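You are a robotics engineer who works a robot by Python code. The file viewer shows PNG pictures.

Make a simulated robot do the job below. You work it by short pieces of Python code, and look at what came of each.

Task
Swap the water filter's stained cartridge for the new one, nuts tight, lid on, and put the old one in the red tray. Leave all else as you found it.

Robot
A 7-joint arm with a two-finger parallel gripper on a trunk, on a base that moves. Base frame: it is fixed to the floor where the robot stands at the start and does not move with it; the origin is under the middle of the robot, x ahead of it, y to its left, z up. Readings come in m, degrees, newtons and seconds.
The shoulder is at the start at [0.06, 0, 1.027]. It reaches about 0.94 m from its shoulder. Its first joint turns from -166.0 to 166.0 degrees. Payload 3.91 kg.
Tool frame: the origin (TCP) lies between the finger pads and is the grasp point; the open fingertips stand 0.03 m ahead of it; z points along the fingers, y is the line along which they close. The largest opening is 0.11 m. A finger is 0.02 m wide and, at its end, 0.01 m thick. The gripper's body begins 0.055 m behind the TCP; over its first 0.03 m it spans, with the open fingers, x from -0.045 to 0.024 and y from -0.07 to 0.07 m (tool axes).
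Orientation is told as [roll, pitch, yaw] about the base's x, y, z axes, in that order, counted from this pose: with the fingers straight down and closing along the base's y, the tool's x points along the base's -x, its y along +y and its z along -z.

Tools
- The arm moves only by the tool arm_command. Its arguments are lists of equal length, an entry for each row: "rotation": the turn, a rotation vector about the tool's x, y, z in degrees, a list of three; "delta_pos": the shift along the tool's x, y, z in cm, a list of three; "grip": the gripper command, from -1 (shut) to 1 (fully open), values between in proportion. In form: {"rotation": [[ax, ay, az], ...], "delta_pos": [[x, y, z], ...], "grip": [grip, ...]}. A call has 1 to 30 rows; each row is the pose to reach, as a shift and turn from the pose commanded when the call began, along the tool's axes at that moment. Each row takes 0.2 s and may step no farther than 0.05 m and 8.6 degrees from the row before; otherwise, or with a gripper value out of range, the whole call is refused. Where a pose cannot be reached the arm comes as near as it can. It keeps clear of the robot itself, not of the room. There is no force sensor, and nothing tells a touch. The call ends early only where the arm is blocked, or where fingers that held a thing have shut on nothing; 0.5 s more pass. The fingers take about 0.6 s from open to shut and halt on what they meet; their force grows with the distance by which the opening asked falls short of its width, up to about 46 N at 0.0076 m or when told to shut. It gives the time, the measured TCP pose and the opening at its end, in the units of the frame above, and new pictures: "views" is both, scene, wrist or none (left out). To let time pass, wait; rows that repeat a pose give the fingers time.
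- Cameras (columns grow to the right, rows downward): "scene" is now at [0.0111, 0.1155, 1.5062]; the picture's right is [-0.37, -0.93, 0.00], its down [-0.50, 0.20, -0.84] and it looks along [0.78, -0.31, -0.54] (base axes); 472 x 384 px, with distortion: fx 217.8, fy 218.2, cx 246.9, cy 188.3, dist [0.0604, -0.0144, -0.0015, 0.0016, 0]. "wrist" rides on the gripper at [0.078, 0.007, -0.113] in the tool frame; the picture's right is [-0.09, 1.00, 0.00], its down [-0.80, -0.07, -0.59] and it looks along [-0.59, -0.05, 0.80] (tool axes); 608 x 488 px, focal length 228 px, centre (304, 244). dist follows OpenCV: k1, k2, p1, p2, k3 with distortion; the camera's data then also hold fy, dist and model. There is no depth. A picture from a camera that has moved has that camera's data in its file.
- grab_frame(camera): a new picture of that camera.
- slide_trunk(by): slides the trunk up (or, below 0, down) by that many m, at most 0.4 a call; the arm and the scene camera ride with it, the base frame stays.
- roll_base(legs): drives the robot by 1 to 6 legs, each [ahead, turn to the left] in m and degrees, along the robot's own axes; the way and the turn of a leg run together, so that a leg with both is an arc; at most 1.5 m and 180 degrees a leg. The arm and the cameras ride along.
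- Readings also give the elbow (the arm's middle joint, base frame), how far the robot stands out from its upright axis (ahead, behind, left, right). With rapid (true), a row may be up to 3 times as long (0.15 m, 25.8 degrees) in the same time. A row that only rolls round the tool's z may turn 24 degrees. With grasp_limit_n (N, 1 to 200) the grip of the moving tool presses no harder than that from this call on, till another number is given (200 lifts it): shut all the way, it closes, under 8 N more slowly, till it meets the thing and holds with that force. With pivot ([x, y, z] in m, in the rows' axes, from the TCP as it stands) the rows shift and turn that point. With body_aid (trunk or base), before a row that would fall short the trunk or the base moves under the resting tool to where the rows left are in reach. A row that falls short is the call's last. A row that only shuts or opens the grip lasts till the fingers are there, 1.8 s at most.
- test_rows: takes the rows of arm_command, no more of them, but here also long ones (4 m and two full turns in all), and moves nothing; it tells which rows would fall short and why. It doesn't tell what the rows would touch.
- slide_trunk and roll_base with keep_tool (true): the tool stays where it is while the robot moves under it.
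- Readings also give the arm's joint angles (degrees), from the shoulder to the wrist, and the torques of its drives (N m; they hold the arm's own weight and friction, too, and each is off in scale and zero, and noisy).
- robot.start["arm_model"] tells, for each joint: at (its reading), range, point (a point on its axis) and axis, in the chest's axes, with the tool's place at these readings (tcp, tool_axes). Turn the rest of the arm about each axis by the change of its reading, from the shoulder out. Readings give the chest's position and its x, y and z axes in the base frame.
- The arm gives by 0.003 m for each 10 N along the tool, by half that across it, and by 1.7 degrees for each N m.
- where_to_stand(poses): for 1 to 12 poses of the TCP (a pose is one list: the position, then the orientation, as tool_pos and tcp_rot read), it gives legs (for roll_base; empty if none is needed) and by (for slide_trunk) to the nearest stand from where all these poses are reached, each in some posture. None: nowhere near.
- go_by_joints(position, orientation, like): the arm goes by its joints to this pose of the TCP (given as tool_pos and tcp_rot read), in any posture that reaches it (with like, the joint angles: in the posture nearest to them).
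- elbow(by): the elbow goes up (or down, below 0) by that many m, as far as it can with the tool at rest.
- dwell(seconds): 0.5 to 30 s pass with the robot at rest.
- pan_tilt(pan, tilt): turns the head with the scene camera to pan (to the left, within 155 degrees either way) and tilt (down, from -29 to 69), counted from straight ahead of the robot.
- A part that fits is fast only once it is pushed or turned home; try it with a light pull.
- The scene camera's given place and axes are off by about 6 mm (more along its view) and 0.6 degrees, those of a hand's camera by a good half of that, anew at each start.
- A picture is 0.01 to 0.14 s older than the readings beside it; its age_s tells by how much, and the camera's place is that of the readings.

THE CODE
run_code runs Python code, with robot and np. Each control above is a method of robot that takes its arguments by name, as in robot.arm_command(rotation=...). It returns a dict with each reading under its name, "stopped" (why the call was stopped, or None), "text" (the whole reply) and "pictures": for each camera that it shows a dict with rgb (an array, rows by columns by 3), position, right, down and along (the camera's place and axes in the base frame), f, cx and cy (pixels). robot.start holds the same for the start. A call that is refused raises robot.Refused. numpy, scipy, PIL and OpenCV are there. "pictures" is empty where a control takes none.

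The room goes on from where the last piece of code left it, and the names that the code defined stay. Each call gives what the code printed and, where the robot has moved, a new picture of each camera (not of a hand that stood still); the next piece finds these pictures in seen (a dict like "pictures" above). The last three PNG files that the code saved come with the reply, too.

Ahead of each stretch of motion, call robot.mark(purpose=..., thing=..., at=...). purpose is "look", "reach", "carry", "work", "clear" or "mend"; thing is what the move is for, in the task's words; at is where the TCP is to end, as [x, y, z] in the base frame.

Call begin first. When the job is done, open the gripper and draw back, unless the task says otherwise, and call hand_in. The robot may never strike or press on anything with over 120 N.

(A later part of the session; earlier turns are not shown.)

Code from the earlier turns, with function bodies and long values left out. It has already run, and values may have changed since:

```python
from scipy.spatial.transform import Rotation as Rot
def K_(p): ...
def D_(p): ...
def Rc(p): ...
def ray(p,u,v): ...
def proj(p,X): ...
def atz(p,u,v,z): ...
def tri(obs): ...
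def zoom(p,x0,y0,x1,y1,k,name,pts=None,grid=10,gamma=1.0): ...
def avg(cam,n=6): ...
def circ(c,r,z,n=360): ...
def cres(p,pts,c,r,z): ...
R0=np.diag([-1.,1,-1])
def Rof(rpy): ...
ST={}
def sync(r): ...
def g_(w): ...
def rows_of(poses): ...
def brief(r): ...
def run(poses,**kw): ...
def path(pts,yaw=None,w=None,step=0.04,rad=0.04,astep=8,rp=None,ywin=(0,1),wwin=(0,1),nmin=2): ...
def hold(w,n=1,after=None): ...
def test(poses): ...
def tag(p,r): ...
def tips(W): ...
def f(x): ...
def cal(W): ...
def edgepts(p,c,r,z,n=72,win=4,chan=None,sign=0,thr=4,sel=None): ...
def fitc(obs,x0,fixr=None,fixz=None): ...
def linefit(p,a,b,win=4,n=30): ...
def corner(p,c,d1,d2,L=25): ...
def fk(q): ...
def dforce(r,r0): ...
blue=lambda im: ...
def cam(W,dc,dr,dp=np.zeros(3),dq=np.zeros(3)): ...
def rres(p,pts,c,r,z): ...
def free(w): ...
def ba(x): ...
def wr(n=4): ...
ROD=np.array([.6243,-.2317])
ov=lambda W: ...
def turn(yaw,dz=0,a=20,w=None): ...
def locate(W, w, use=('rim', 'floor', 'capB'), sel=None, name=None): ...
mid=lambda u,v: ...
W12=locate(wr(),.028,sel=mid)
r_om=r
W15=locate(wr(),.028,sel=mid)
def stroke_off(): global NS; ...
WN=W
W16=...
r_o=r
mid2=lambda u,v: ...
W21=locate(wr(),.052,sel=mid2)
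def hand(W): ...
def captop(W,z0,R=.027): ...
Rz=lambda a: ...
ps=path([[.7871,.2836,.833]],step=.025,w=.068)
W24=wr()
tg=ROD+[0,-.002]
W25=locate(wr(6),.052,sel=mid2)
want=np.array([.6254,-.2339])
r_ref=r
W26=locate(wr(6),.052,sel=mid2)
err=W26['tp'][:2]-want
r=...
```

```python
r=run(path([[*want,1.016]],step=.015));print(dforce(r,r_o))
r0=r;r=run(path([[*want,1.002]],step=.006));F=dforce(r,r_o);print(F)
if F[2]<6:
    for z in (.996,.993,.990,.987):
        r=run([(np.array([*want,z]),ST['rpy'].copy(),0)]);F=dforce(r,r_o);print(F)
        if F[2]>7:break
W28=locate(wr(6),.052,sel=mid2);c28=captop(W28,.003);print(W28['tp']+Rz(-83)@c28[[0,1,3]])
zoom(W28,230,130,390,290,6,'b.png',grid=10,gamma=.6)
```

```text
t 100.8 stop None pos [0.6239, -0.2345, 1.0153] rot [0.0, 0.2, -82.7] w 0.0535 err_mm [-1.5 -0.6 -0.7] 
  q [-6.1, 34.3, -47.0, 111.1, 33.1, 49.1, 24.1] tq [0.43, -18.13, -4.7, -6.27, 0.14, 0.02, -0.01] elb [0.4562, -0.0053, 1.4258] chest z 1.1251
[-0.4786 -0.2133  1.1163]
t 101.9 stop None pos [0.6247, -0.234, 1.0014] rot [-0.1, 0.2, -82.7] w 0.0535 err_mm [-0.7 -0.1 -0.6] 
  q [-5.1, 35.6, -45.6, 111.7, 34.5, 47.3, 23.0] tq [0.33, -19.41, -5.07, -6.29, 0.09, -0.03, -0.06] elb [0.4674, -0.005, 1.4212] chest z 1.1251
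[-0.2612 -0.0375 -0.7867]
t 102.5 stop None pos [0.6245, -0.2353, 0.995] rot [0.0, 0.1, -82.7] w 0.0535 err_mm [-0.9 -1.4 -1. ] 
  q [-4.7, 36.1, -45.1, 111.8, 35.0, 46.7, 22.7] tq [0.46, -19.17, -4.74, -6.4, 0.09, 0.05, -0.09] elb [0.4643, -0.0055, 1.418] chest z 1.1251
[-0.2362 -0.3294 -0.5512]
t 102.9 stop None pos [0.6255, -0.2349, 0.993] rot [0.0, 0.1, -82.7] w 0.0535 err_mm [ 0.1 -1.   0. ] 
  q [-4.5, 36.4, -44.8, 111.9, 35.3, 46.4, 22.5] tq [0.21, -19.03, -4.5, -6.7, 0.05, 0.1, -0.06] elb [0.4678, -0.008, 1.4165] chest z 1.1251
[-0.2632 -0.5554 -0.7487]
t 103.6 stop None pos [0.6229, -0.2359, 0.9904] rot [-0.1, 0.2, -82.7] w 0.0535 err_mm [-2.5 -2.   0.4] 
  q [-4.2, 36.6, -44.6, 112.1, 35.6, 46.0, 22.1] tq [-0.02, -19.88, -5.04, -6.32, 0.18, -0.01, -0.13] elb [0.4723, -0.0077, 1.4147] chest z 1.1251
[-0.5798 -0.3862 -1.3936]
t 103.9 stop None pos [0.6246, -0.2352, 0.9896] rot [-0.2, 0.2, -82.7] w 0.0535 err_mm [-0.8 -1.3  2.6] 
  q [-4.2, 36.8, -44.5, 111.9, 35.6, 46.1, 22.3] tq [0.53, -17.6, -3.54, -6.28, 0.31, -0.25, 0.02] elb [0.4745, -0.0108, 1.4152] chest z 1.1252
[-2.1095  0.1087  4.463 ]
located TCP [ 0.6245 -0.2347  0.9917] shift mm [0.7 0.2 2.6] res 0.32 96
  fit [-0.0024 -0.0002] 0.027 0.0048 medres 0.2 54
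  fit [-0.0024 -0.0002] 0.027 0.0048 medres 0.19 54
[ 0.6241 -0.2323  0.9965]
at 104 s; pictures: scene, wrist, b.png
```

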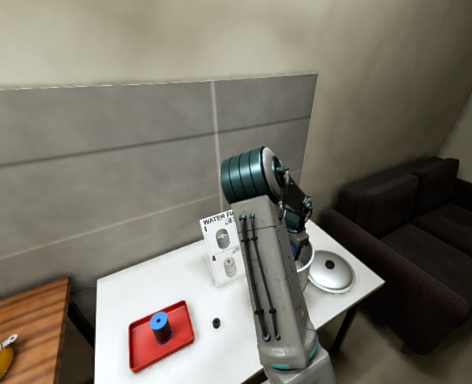

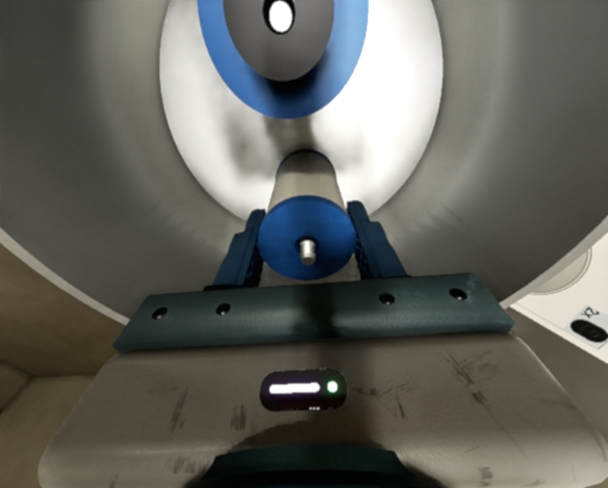

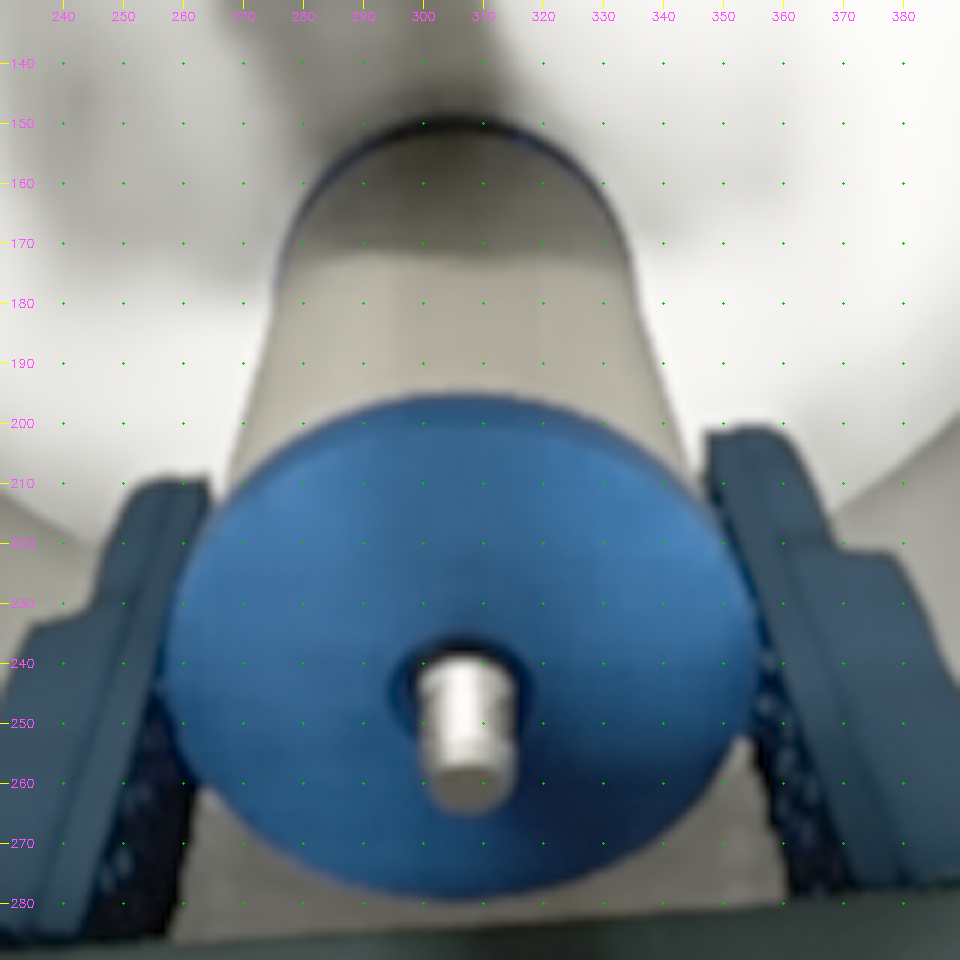

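```python
robot.mark(purpose='work',thing='new cartridge',at=[*want,.989])
r=run([(np.array([*want,.9845]),ST['rpy'].copy(),0)]);print(dforce(r,r_o))
robot.mark(purpose='clear',thing='new cartridge',at=[*want,1.06])
p_=np.array([*want,.990]);r=run([(p_,ST['rpy'].copy(),0),(p_,ST['rpy'].copy(),.068)])
W29=locate(wr(6),.068,sel=mid2);c29=captop(W29,.003);print(W29['tp']+Rz(-83)@c29[[0,1,3]])
zoom(W29,230,130,390,290,6,'a.png',grid=10,gamma=.6)
robot.mark(purpose='reach',thing='nut',at=[.595,.0692,.774])
ST['p']=ST['p']+[-.0008,-.0012,0];ST['rpy']=ST['rpy']+[0,.1,.2]
r=run(path([[*want,1.11],[.595,.0692,1.11],[.595,.0692,.805]],yaw=0,w=.05,rp=[0,0],ywin=(.15,.7),wwin=(.3,.8),step=.045,rad=.04,astep=8.5))
W30=wr();print(W30['tp'])
zoom(W30,255,150,360,245,10,'b.png',grid=10,gamma=.5,pts=proj(W30,circ([.595,.0692],.014,.756,24)))
```

```text
t 104.3 stop None pos [0.6248, -0.2353, 0.9895] rot [-0.1, 0.2, -82.7] w 0.0535 err_mm [-0.6 -1.4  5. ] 
  q [-4.1, 36.9, -44.4, 111.8, 35.6, 46.1, 22.2] tq [0.58, -14.24, -3.03, -3.8, 0.08, -0.14, 0.01] elb [0.4735, -0.0072, 1.4152] chest z 1.1271
[-0.582   0.388  12.1117]
t 105.0 stop None pos [0.6236, -0.2365, 0.9899] rot [-0.2, 0.2, -82.7] w 0.0685 err_mm [-1.8 -2.6 -0.1] 
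  q [-4.0, 36.7, -44.4, 112.0, 35.5, 46.0, 22.1] tq [0.46, -19.0, -4.12, -5.79, 0.14, -0.01, -0.14] elb [0.4723, -0.0073, 1.4141] chest z 1.1276
located TCP [ 0.6233 -0.2354  0.9921] shift mm [0.3 0.6 1.8] res 0.13 92
  fit [-0.0023  0.0011] 0.027 0.0045 medres 0.11 54
  fit [-0.0023  0.0011] 0.027 0.0045 medres 0.11 54
[ 0.6242 -0.2329  0.9965]
t 109.6 stop None pos [0.5966, 0.0675, 0.8026] rot [-0.4, 0.1, -0.1] w 0.0503 err_mm [ 1.6 -1.7 -2.4] 
  q [-15.6, 48.5, -5.6, 126.0, 33.0, 6.9, -20.8] tq [-0.11, -20.85, -1.01, -1.8, 0.06, 0.09, -0.02] elb [0.5188, 0.0794, 1.3504] chest z 1.128
[0.5956 0.0689 0.803 ]
at 110 s; pictures: scene, wrist, a.png, b.png
```

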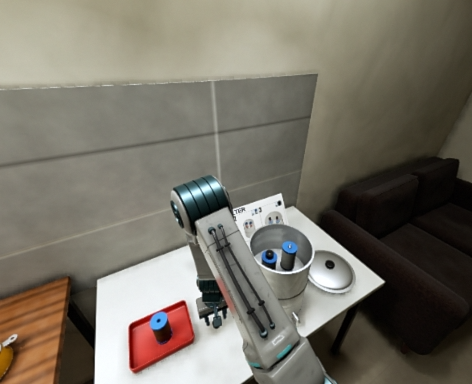

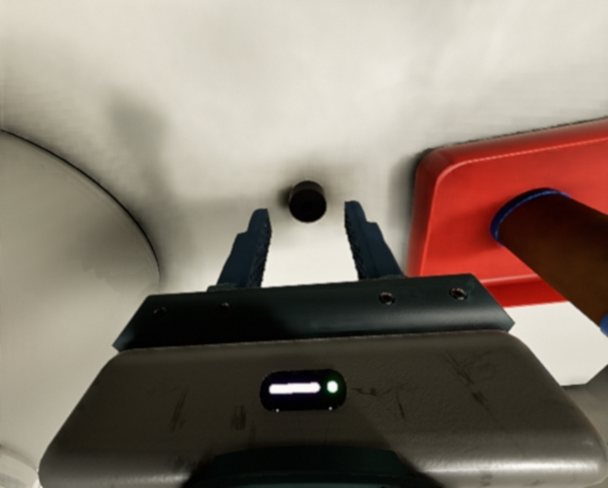

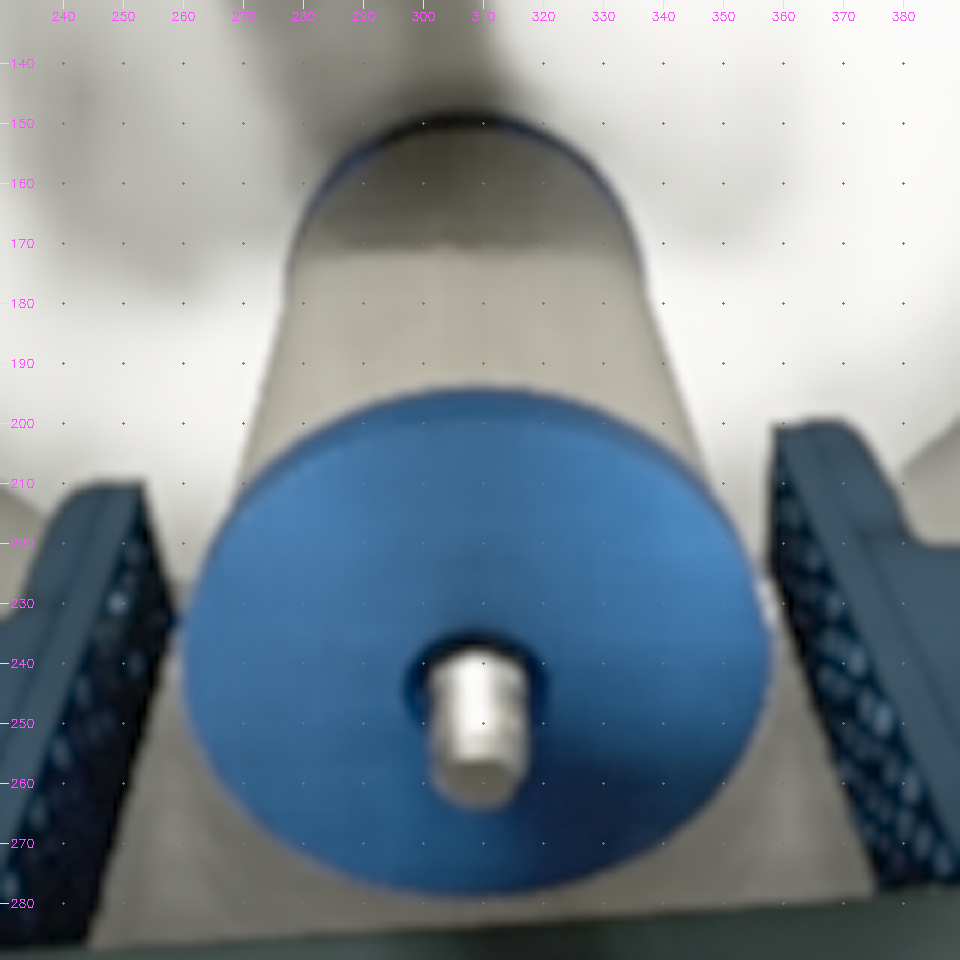

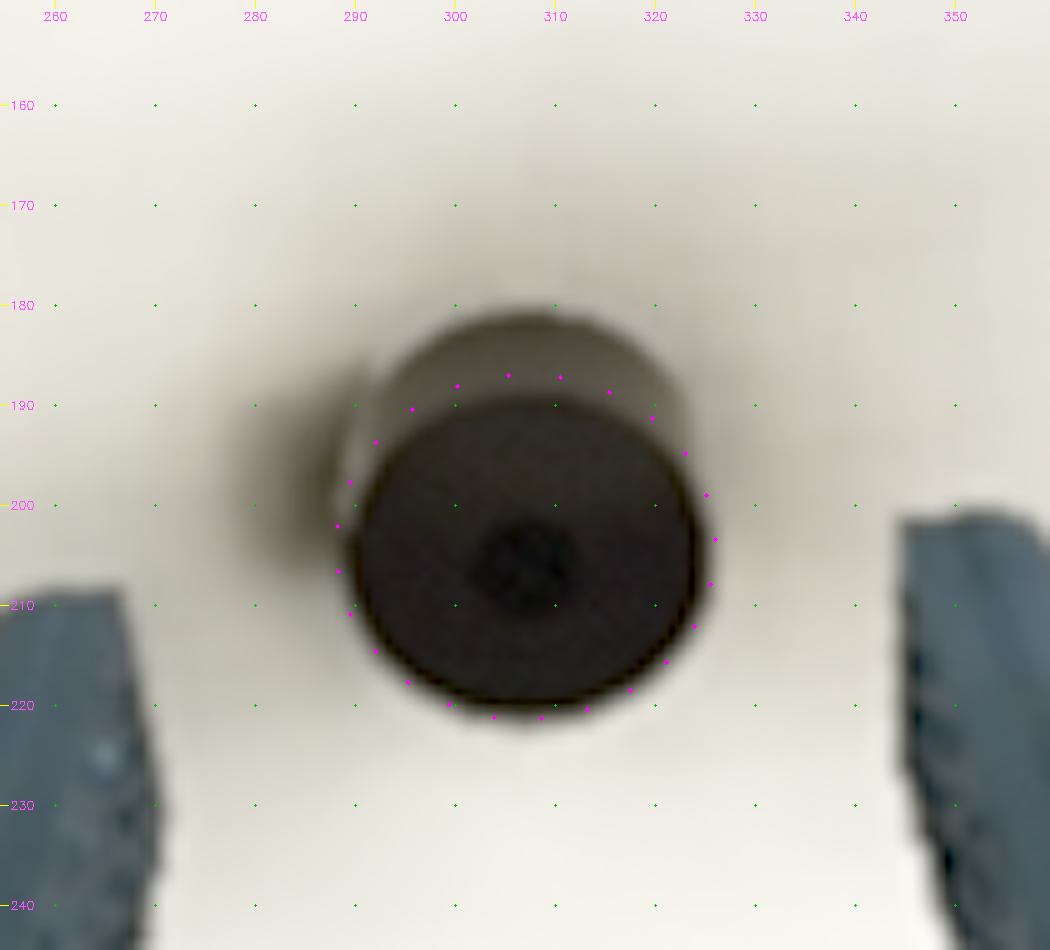

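```python
print(Rot.from_matrix(W30['tR']@R0).as_euler('xyz',degrees=True))
ST['p']=W30['tp'].copy();ST['rpy']=np.array([-.3,.1,-.1])
ps=path([[.5955,.0693,.7735]],rp=[0,0],w=.042,step=.015);r=run(ps+hold(0,1,ps),grasp_limit_n=35)
W31=wr(6)
def nuttop(W,z0=-.018,R=.0138):
    H=hand(W);x=np.array([0,0,R,z0])
    for win in (4,2.5):
        e=edgepts(H,x[:2],R,x[3],n=90,win=win,sign=1,thr=1.5,chan=lambda im:255*(im.mean(2)/255)**.6,sel=lambda u,v:290<u<323)
        x=fitc([(H,e)],x,fixz=z0)
    return x
n16=nuttop(W16);n31=nuttop(W31)
zoom(W31,265,180,350,255,12,'b.png',grid=10,gamma=.5)
```

```text
[-0.4352  0.1971 -0.1261]
t 111.4 stop None pos [0.5949, 0.069, 0.773] rot [0.0, -0.1, -0.1] w 0.0274 err_mm [-0.6 -0.3 -0.5] 
  q [-12.4, 53.0, -2.1, 124.4, 32.9, 3.1, -21.6] tq [-0.18, -21.48, -0.93, -1.78, 0.12, 0.09, -0.02] elb [0.5401, 0.0672, 1.3265] chest z 1.128
  fit [0.0006 0.    ] 0.0134 -0.018 medres 0.08 49
  fit [ 0.0006 -0.    ] 0.0134 -0.018 medres 0.08 49
  fit [ 0.001  -0.0001] 0.0137 -0.018 medres 0.08 49
  fit [ 0.001  -0.0001] 0.0137 -0.018 medres 0.08 50
at 111 s; pictures: scene, wrist, b.png
```

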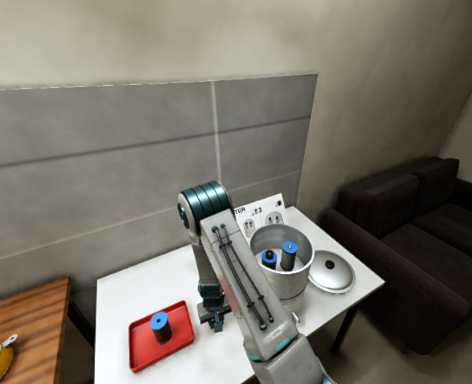

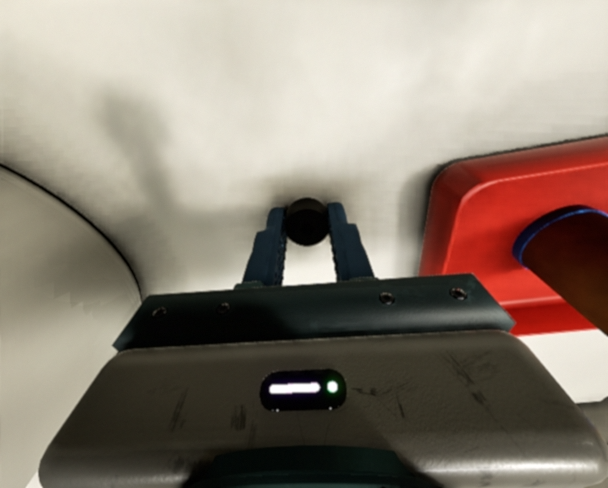

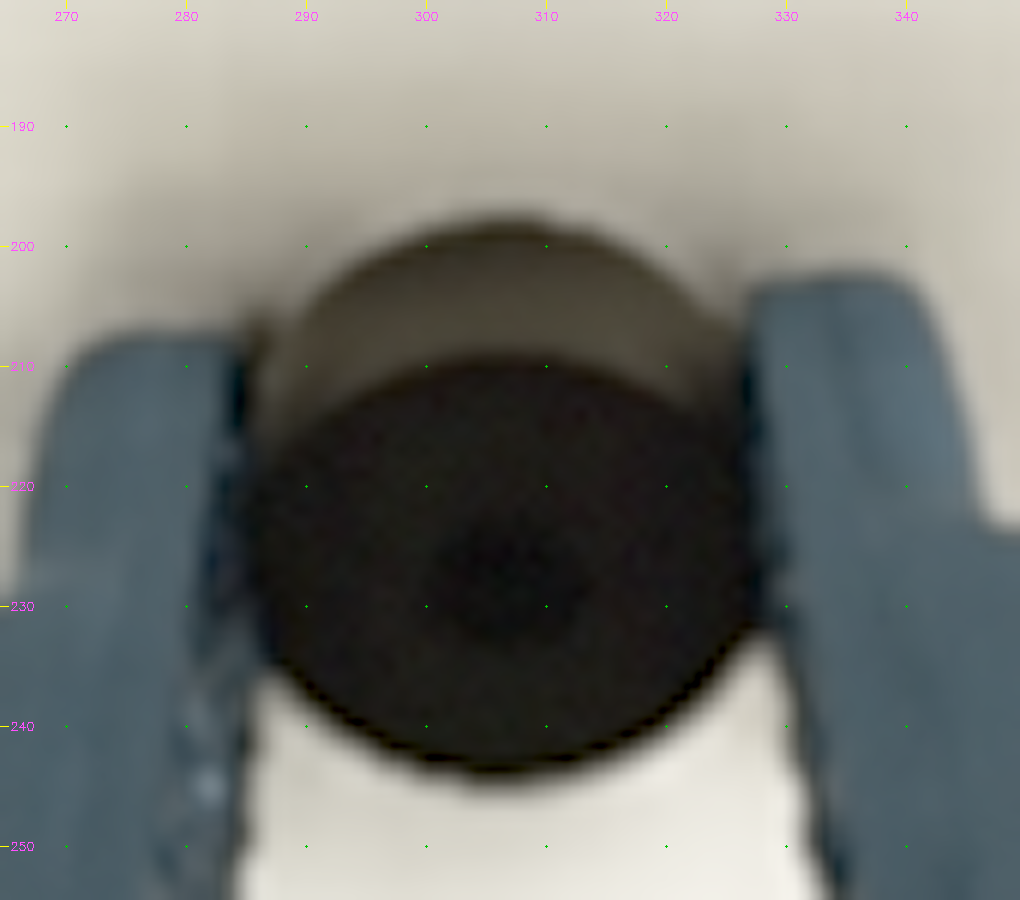

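```python
RT=np.array([.6247,-.2320])
robot.mark(purpose='carry',thing='nut',at=[*RT,1.037])
r=run(path([[.5955,.0693,1.11],[*RT,1.11],[*RT,1.055]],yaw=120,ywin=(.35,.95),step=.045,rad=.04,astep=8.5))
W32=locate(wr(6),.028,sel=mid)
zoom(W32,230,130,390,280,7,'b.png',grid=20,gamma=.5,pts=ov(W32))
```

```text
t 117.3 stop None pos [0.6234, -0.2322, 1.0555] rot [-0.2, 0.5, 119.9] w 0.0274 err_mm [-1.3 -0.2  0.5] 
  q [9.1, 23.7, -25.7, 110.2, 13.6, 48.5, -161.8] tq [-0.01, -17.7, -2.6, -7.37, -0.02, 0.08, -0.04] elb [0.4006, -0.0403, 1.4601] chest z 1.1285
located TCP [ 0.6226 -0.2314  1.0567] shift mm [0.4 1.1 1. ] res 0.38 125
at 117 s; pictures: scene, wrist, b.png
```

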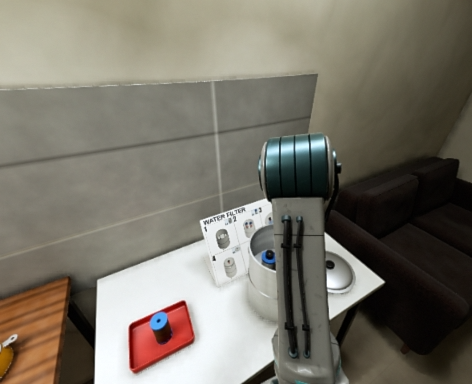

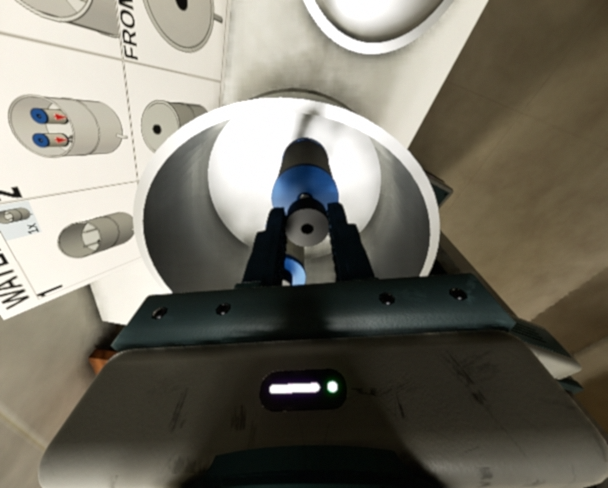

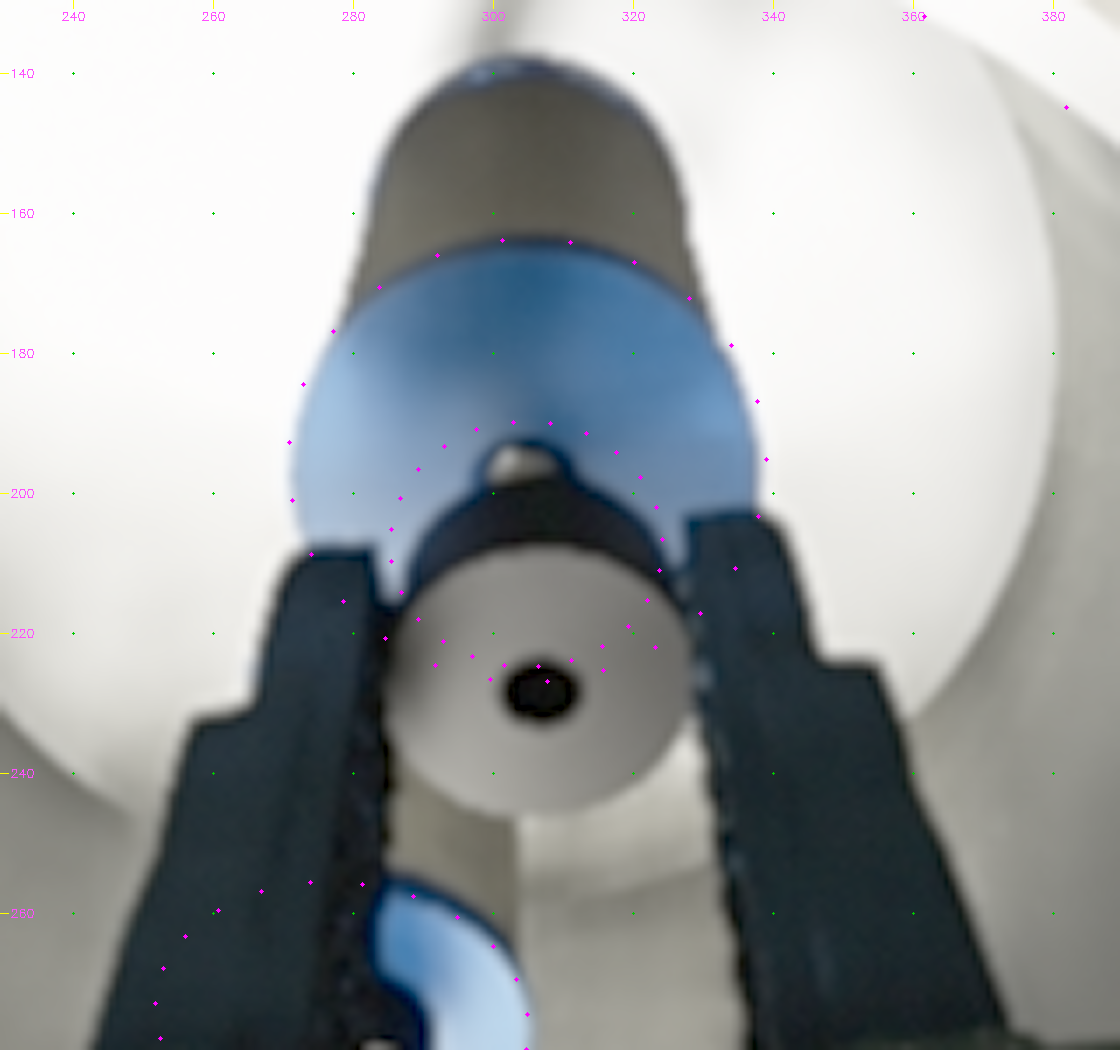

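```python
ST['p']=W32['tp'].copy();ST['rpy']=ST['rpy']+[-.2,.3,0]
r=run(path([[*RT,1.049]],rp=[0,0],step=.008));r_ref=r
W33=locate(wr(6),.028,sel=mid);err=W33['tp'][:2]-RT;print(err)
if np.linalg.norm(err)<.0012:
    ST['p'][:2]=ST['p'][:2]+.7*err
    for z in (1.044,1.041,1.038,1.036,1.034):
        r=run([(np.array([*RT,z]),ST['rpy'].copy(),0)]);F=dforce(r,r_ref);print(F)
        if F[2]>3:break
    W34=locate(wr(6),.028,sel=mid)
    zoom(W34,230,130,390,280,7,'b.png',grid=20,gamma=.5,pts=ov(W34))
```

```text
t 117.9 stop None pos [0.6265, -0.2336, 1.048] rot [0.0, -0.1, 119.9] w 0.0274 err_mm [ 1.8 -1.6 -1. ] 
  q [9.6, 25.1, -25.3, 109.5, 14.0, 48.4, -162.1] tq [0.4, -17.26, -2.03, -6.94, 0.17, -0.02, -0.07] elb [0.4082, -0.0487, 1.4593] chest z 1.1285
located TCP [ 0.6257 -0.2335  1.0492] shift mm [0.6 0.9 1.4] res 0.44 122
[ 0.001  -0.0015]
at 118 s; pictures: scene, wrist
```

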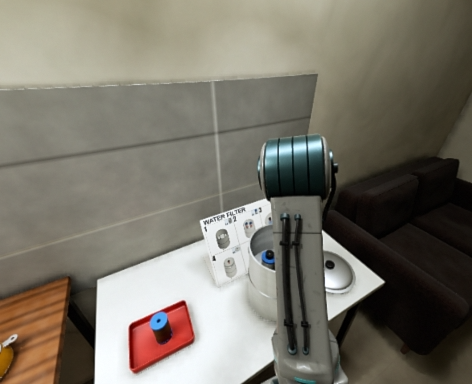

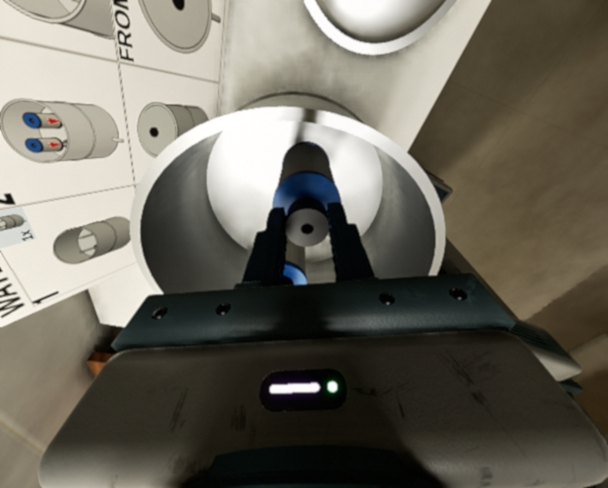

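```python
def capnear(W):
    H=hand(W);z=.997-W['tp'][2];x=np.array([0,0,.0265,z])
    for win in (5,3):
        e=edgepts(H,x[:2],.0265,z,n=90,win=win,chan=blue,sign=-1,thr=2,sel=lambda u,v:v<200)
        x=fitc([(H,e)],x,fixr=.0265,fixz=z)
    return Rz(120)[:2,:2]@x[:2]
for W_ in (W12,W15,WN,W32,W33): print(capnear(W_),W_['tp'],Rot.from_matrix(W_['tR']@R0).as_euler('xyz',degrees=True))
zoom(W33,230,130,390,280,7,'b.png',grid=20,gamma=.5,pts=ov(W33))
```

```text
fit [ 0.0011 -0.    ] 0.0265 -0.0373 medres 0.24 35
  fit [ 0.0011 -0.0001] 0.0265 -0.0373 medres 0.26 34
[-0.0005  0.001 ] [ 0.6247 -0.2321  1.0343] [ -0.0297   0.3288 120.2134]
  fit [ 0.001  -0.0001] 0.0265 -0.0382 medres 0.26 36
  fit [ 0.001  -0.0001] 0.0265 -0.0382 medres 0.2 34
[-0.0004  0.0009] [ 0.6244 -0.2319  1.0352] [ -0.0971   0.3794 120.1351]
  fit [0.0012 0.0002] 0.0265 -0.0424 medres 0.25 38
  fit [0.0012 0.0002] 0.0265 -0.0424 medres 0.26 36
[-0.0008  0.0009] [ 0.625  -0.2318  1.0394] [  0.2655   0.3288 120.3184]
  fit [ 0.0004 -0.0013] 0.0265 -0.0597 medres 0.27 46
  fit [ 0.0004 -0.0013] 0.0265 -0.0597 medres 0.28 46
[0.0009 0.001 ] [ 0.6226 -0.2314  1.0567] [ -0.3812   0.397  119.8474]
  fit [ 0.0031 -0.0001] 0.0265 -0.0522 medres 0.38 43
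  fit [ 0.0035 -0.    ] 0.0265 -0.0522 medres 0.18 40
[-0.0017  0.003 ] [ 0.6257 -0.2335  1.0492] [ -0.0294  -0.0724 119.9621]
at 118 s; pictures: b.png
```

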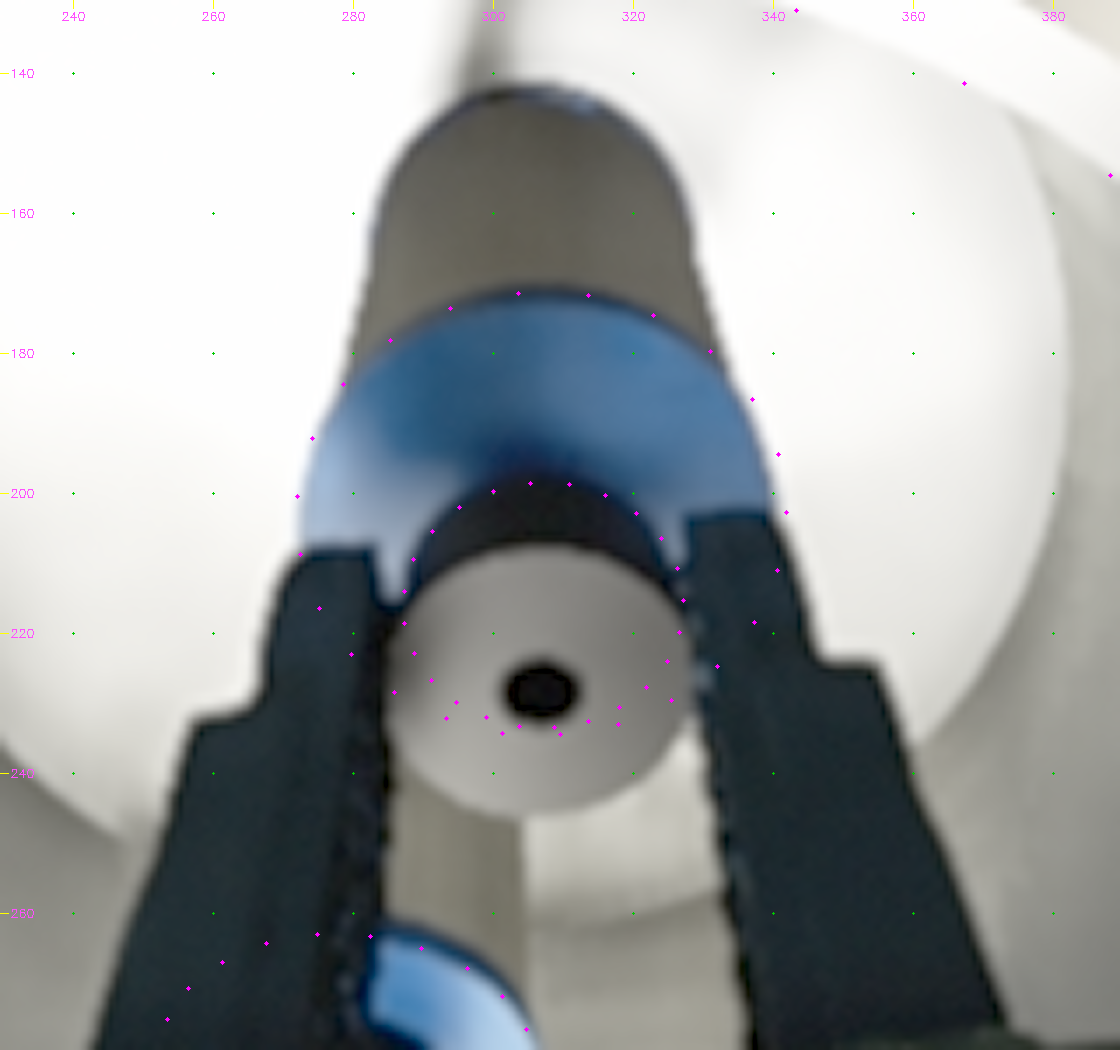

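```python
ST['p'][:2]=ST['p'][:2]+[.0009,-.0014]
for z in (1.046,1.042,1.039,1.037,1.035):
    r=run([(np.array([*RT,z]),ST['rpy'].copy(),0)]);F=dforce(r,r_ref);print(F)
    W34=locate(wr(3),.028,sel=mid)
    if F[2]>3:break
zoom(W34,230,130,390,280,7,'b.png',grid=20,gamma=.5,pts=ov(W34))
```

```text
t 118.4 stop None pos [0.6253, -0.2328, 1.0449] rot [0.1, 0.1, 119.7] w 0.0274 err_mm [ 0.6 -0.8 -1.1] 
  q [9.6, 25.0, -25.2, 110.1, 14.1, 47.9, -162.1] tq [0.05, -18.54, -2.07, -7.03, 0.1, -0.01, -0.1] elb [0.4082, -0.0487, 1.4593] chest z 1.1285
[ 0.2403 -0.0567 -1.8594]
located TCP [ 0.6244 -0.2317  1.0468] shift mm [-0.2  0.6  1.3] res 0.35 122
t 119.1 stop None pos [0.6241, -0.2308, 1.0404] rot [0.1, 0.1, 119.7] w 0.0274 err_mm [-0.6  1.2 -1.6] 
  q [8.6, 25.7, -26.4, 110.3, 15.2, 47.4, -163.1] tq [0.42, -17.25, -2.19, -6.88, 0.13, -0.05, -0.12] elb [0.4117, -0.0465, 1.4549] chest z 1.1287
[0.0787 0.2423 0.113 ]
located TCP [ 0.6244 -0.2317  1.0427] shift mm [0.6 0.9 1.7] res 0.39 119
t 119.6 stop None pos [0.6237, -0.2322, 1.0378] rot [0.1, 0.1, 119.7] w 0.0274 err_mm [-1.  -0.2 -1.2] 
  q [8.8, 25.9, -26.3, 110.5, 15.4, 47.0, -163.2] tq [0.2, -17.94, -2.39, -6.61, 0.1, -0.05, -0.08] elb [0.4134, -0.0485, 1.4548] chest z 1.1286
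[ 0.3082  0.2591 -0.4958]
located TCP [ 0.6245 -0.2319  1.0397] shift mm [ 0.  -0.5  1.6] res 0.4 117
t 120.1 stop None pos [0.6235, -0.2322, 1.0362] rot [0.1, 0.1, 119.7] w 0.0274 err_mm [-1.2 -0.2 -0.8] 
  q [8.9, 26.2, -26.1, 110.6, 15.5, 46.7, -163.3] tq [0.27, -18.57, -2.04, -6.94, 0.08, 0.25, -0.08] elb [0.4157, -0.0467, 1.4558] chest z 1.1286
[ 1.1149 -0.6302 -2.7061]
located TCP [ 0.6246 -0.2322  1.0373] shift mm [-0.2  1.2  2.3] res 0.42 116
t 120.5 stop None pos [0.6235, -0.2322, 1.0362] rot [0.1, 0.1, 119.7] w 0.0276 err_mm [-1.2 -0.2  1.2] 
  q [8.9, 26.3, -26.1, 110.5, 15.4, 46.7, -163.2] tq [-0.97, -15.04, -1.28, -5.9, 0.22, 0.1, 0.03] elb [0.4142, -0.0456, 1.4557] chest z 1.1288
[-0.2459 -0.9692  4.3598]
located TCP [ 0.6246 -0.2322  1.0372] shift mm [-0.1  1.2  2.3] res 0.37 116
at 121 s; pictures: scene, wrist, b.png
```

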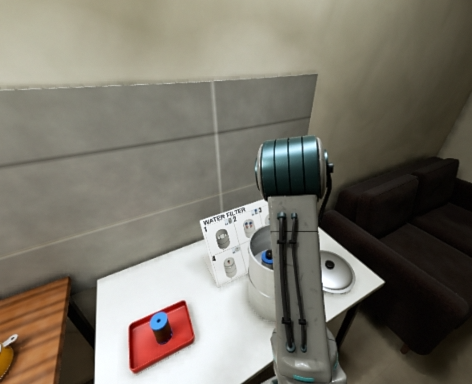

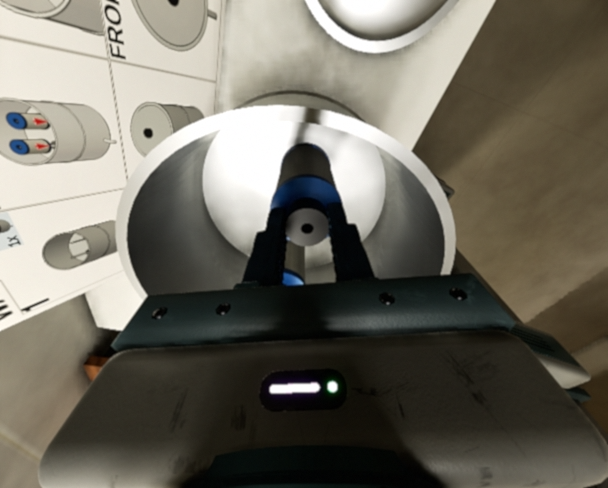

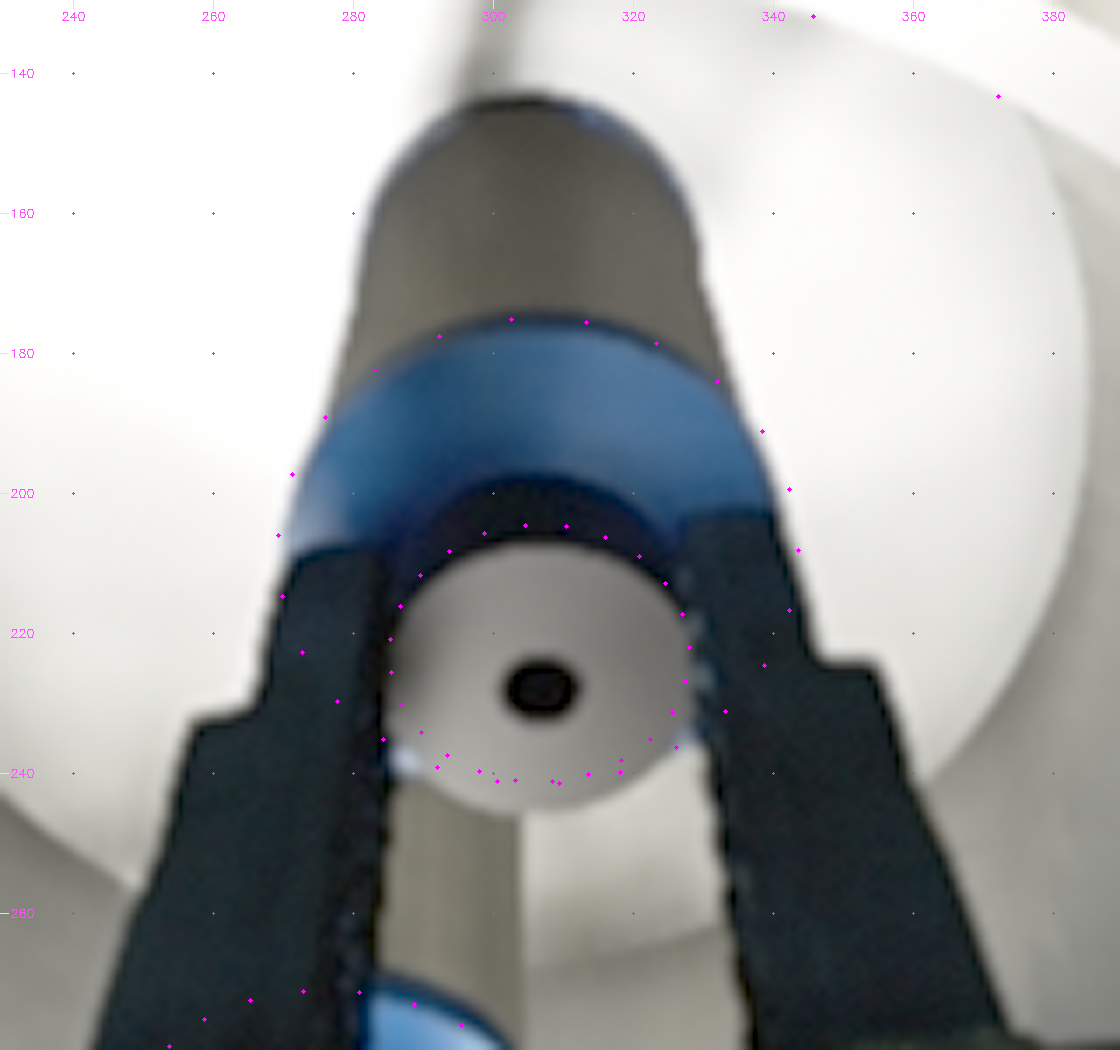

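```python
robot.mark(purpose='work',thing='nut',at=[*RT,1.033])
r=run(turn(-225,-.0012,a=22));print(dforce(r,r_om));W35=locate(wr(),.028,sel=mid)
zoom(W35,230,130,390,280,7,'b.png',grid=20,gamma=.45,pts=ov(W35))
```

```text
t 124.3 stop None pos [0.625, -0.2333, 1.0331] rot [-0.1, -0.1, 135.4] w 0.0273 err_mm [ 0.3 -1.3 -0.7] 
  q [-24.5, 67.6, -89.9, 110.5, 69.0, 82.4, 140.1] tq [-0.22, -18.24, -8.21, -2.15, 0.12, -0.02, -0.02] elb [0.5578, 0.1106, 1.2734] chest z 1.1286
[-0.2127 -0.4075  4.0628]
located TCP [ 0.6247 -0.2321  1.0358] shift mm [-1.6  0.1  1.7] res 0.41 116
at 124 s; pictures: scene, wrist, b.png
```

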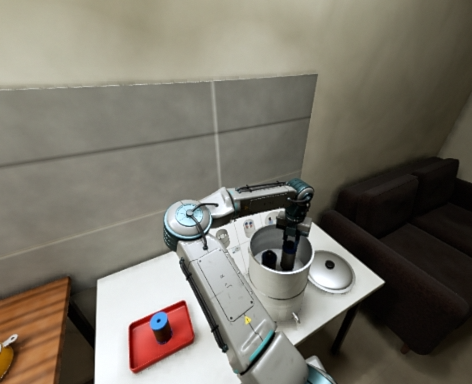

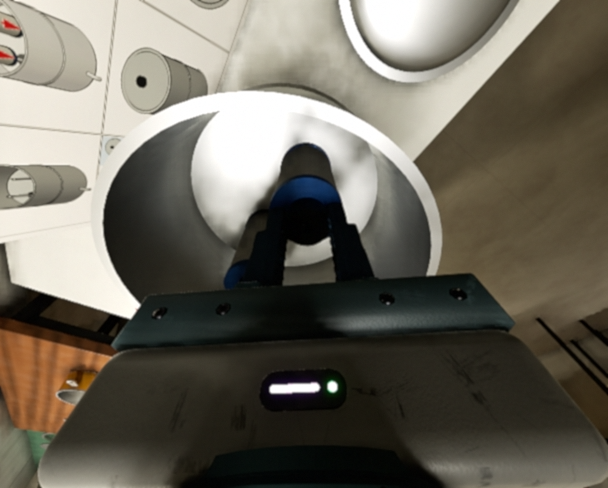

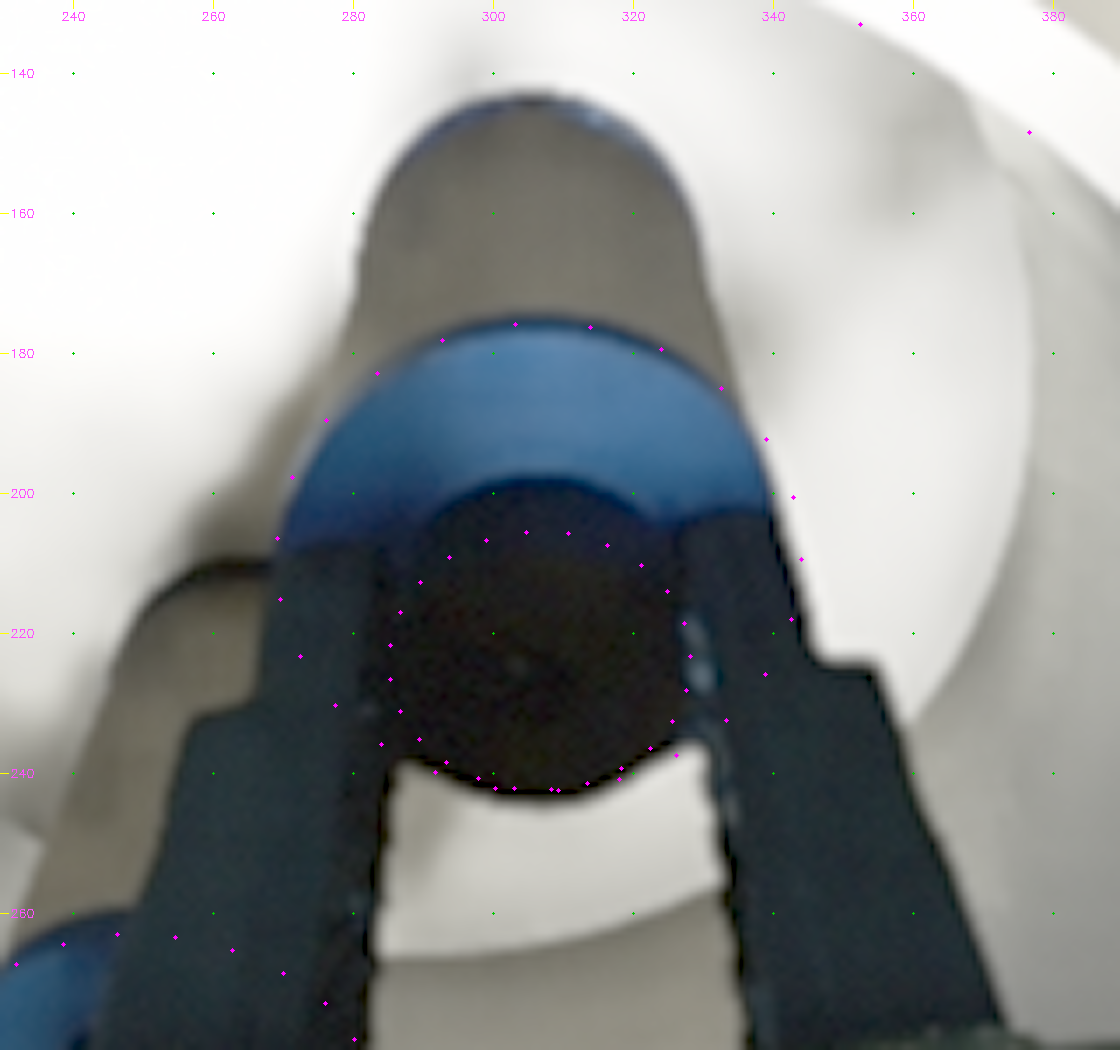

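```python
def regrip(up=0,yaw=120):
    run([(ST['p']+[0,0,up],ST['rpy'].copy(),.04)])
    ps=turn(yaw,0,a=23.5);return run(ps+hold(0,1,ps))
regrip(.0012)
r=run(turn(-225,-.0013,a=22));print(dforce(r,r_om));W36=locate(wr(),.028,sel=mid)
if r['joint torques'][6]<.15:
    regrip()
    r=run(turn(-170,-.001,a=22));W37=locate(wr(),.028,sel=mid)
    zoom(W37,150,100,430,290,4,'b.png',grid=20,gamma=.45,pts=ov(W37))
```

```text
t 125.1 stop None pos [0.6252, -0.233, 1.0327] rot [-0.1, -0.1, 135.2] w 0.0406 err_mm [ 0.5 -1.  -2.3] 
  q [-24.5, 67.6, -89.9, 110.6, 69.0, 82.3, 140.2] tq [0.11, -19.48, -9.95, -3.72, -0.03, 0.08, -0.03] elb [0.5568, 0.1127, 1.2754] chest z 1.1285
t 129.5 stop None pos [0.6256, -0.2335, 1.033] rot [0.2, -0.2, 120.2] w 0.0258 err_mm [ 0.9 -1.5 -2. ] 
  q [8.5, 26.6, -26.6, 110.3, 15.8, 46.9, -163.9] tq [-1.13, -17.55, -1.44, -7.21, 0.39, 0.24, -0.01] elb [0.4158, -0.0456, 1.4491] chest z 1.1281
t 133.3 stop None pos [0.6251, -0.2325, 1.0328] rot [0.1, 0.1, 134.8] w 0.0258 err_mm [ 0.4 -0.5 -0.9] 
  q [-24.6, 67.9, -90.0, 110.7, 69.3, 82.3, 140.4] tq [0.02, -19.04, -9.33, -3.11, -0.12, 0.68, -0.09] elb [0.5578, 0.1156, 1.2692] chest z 1.1284
[ 0.9692 -2.9607 -1.1254]
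located TCP [ 0.6249 -0.2324  1.0342] shift mm [-1.3  0.4  2.3] res 0.31 116
t 133.8 stop None pos [0.6253, -0.2322, 1.0327] rot [-0.1, 0.1, 135.2] w 0.04 err_mm [ 0.6 -0.2 -1. ] 
  q [-24.6, 67.8, -89.9, 110.7, 69.3, 82.2, 140.1] tq [0.61, -20.03, -9.61, -3.2, 0.04, -0.02, -0.11] elb [0.5578, 0.1156, 1.2692] chest z 1.1283
t 138.4 stop None pos [0.6246, -0.232, 1.0324] rot [0.2, 0.0, 120.1] w 0.0276 err_mm [-0.1  0.  -1.3] 
  q [8.6, 26.6, -26.4, 110.6, 15.7, 46.5, -163.7] tq [-0.18, -18.14, -2.44, -8.1, 0.18, -0.45, -0.03] elb [0.4143, -0.0479, 1.453] chest z 1.1286
t 141.9 stop None pos [0.624, -0.2316, 1.0309] rot [-0.2, 0.2, -170.0] w 0.0276 err_mm [-0.7  0.4 -1.8] 
  q [-23.9, 59.7, -83.2, 110.8, 63.2, 74.2, 88.9] tq [0.2, -19.15, -8.77, -4.54, 0.33, 0.24, -0.04] elb [0.5383, 0.1005, 1.3162] chest z 1.1274
located TCP [ 0.6246 -0.2316  1.0328] shift mm [ 0.1 -0.1  2.8] res 0.16 133
at 142 s; pictures: scene, wrist, b.png
```

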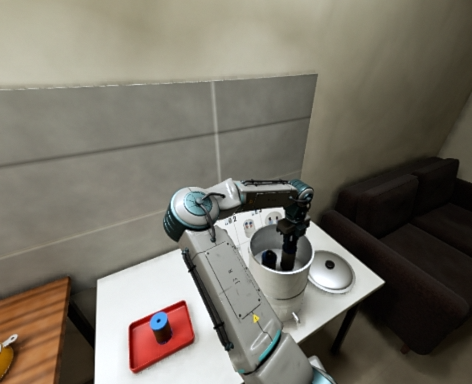

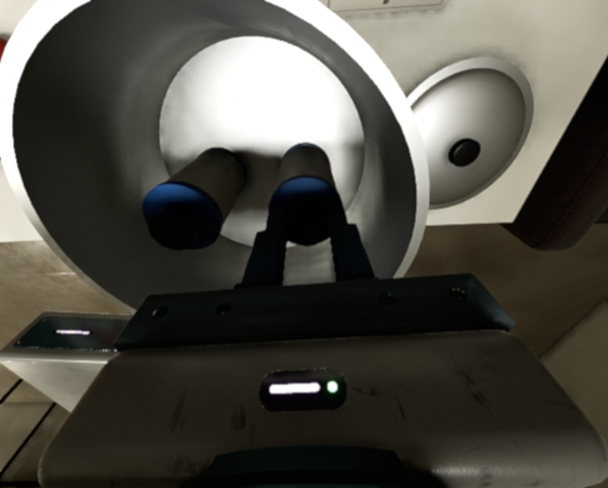

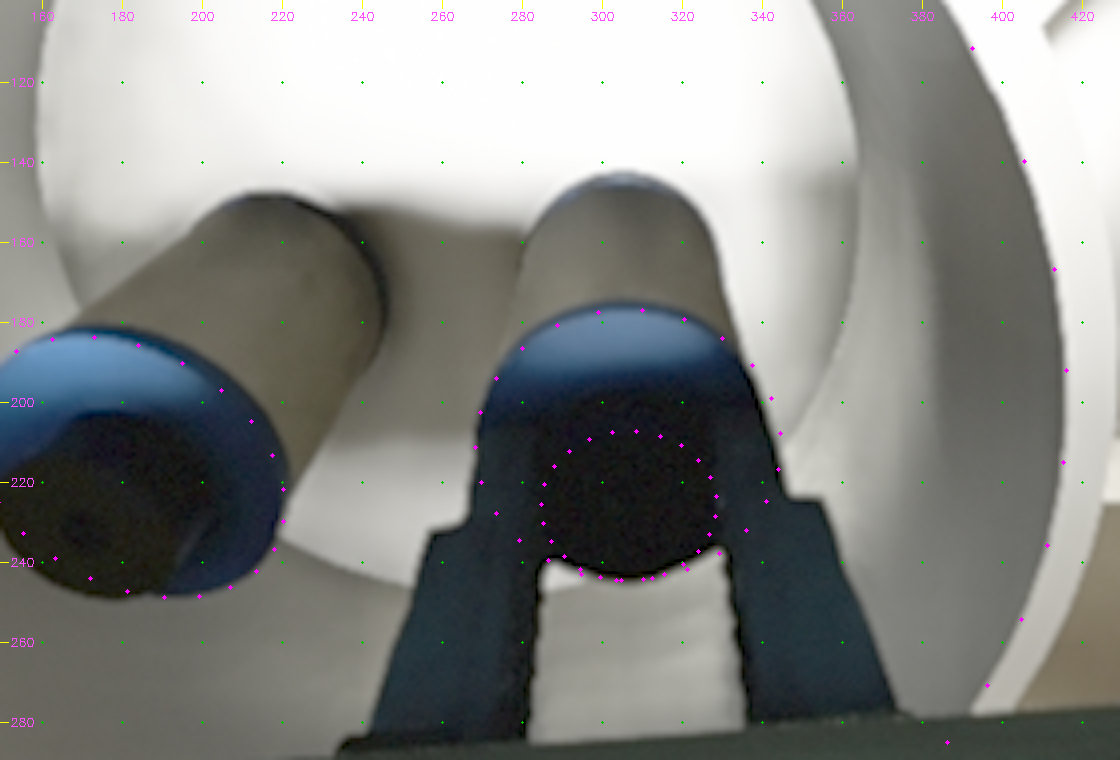

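```python
def ylag(r): return (r['tcp_rot'][2]-ST['rpy'][2]+180)%360-180
def snug(yaws,thr=.15):
    for y in yaws:
        r=run(turn(y,(y-ST['rpy'][2])/360*.00125,a=22));print('   tq7',r['joint torques'][6],'lag',round(ylag(r),2))
        if r['joint torques'][6]>thr or r['stopped']:return r,True
    return r,False
r,t=snug([-195,-220,-245])
W38=locate(wr(),.028,sel=mid)
zoom(W38,150,100,430,290,4,'b.png',grid=20,gamma=.45,pts=ov(W38))
```

```text
t 142.8 stop None pos [0.624, -0.2317, 1.0308] rot [-0.2, 0.2, 164.8] w 0.0276 err_mm [-0.7  0.3 -1.8] 
  q [-24.4, 63.0, -86.0, 110.7, 65.7, 77.5, 112.4] tq [-0.62, -19.14, -9.11, -5.58, 0.89, 0.24, -0.02] elb [0.5458, 0.1029, 1.2988] chest z 1.1268
   tq7 -0.02 lag -0.2
t 143.7 stop None pos [0.6239, -0.2318, 1.0307] rot [-0.3, 0.0, 139.9] w 0.0276 err_mm [-0.8  0.2 -1.8] 
  q [-24.5, 66.2, -88.5, 110.9, 68.2, 80.5, 135.7] tq [-0.05, -18.56, -9.7, -3.61, 0.16, 0.06, -0.01] elb [0.5553, 0.1112, 1.2815] chest z 1.1277
   tq7 -0.01 lag -0.1
t 144.6 stop None pos [0.6239, -0.2319, 1.0306] rot [-0.2, -0.3, 115.0] w 0.0276 err_mm [-0.8  0.1 -1.8] 
  q [-24.3, 69.6, -91.1, 110.6, 70.4, 84.2, 159.6] tq [0.53, -19.47, -10.02, -4.8, 0.66, -0.1, -0.05] elb [0.5619, 0.1125, 1.2571] chest z 1.1273
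   tq7 -0.05 lag 0.0
located TCP [ 0.6242 -0.2319  1.0328] shift mm [-0.9  1.3  0.2] res 0.43 117
at 145 s; pictures: scene, wrist, b.png
```

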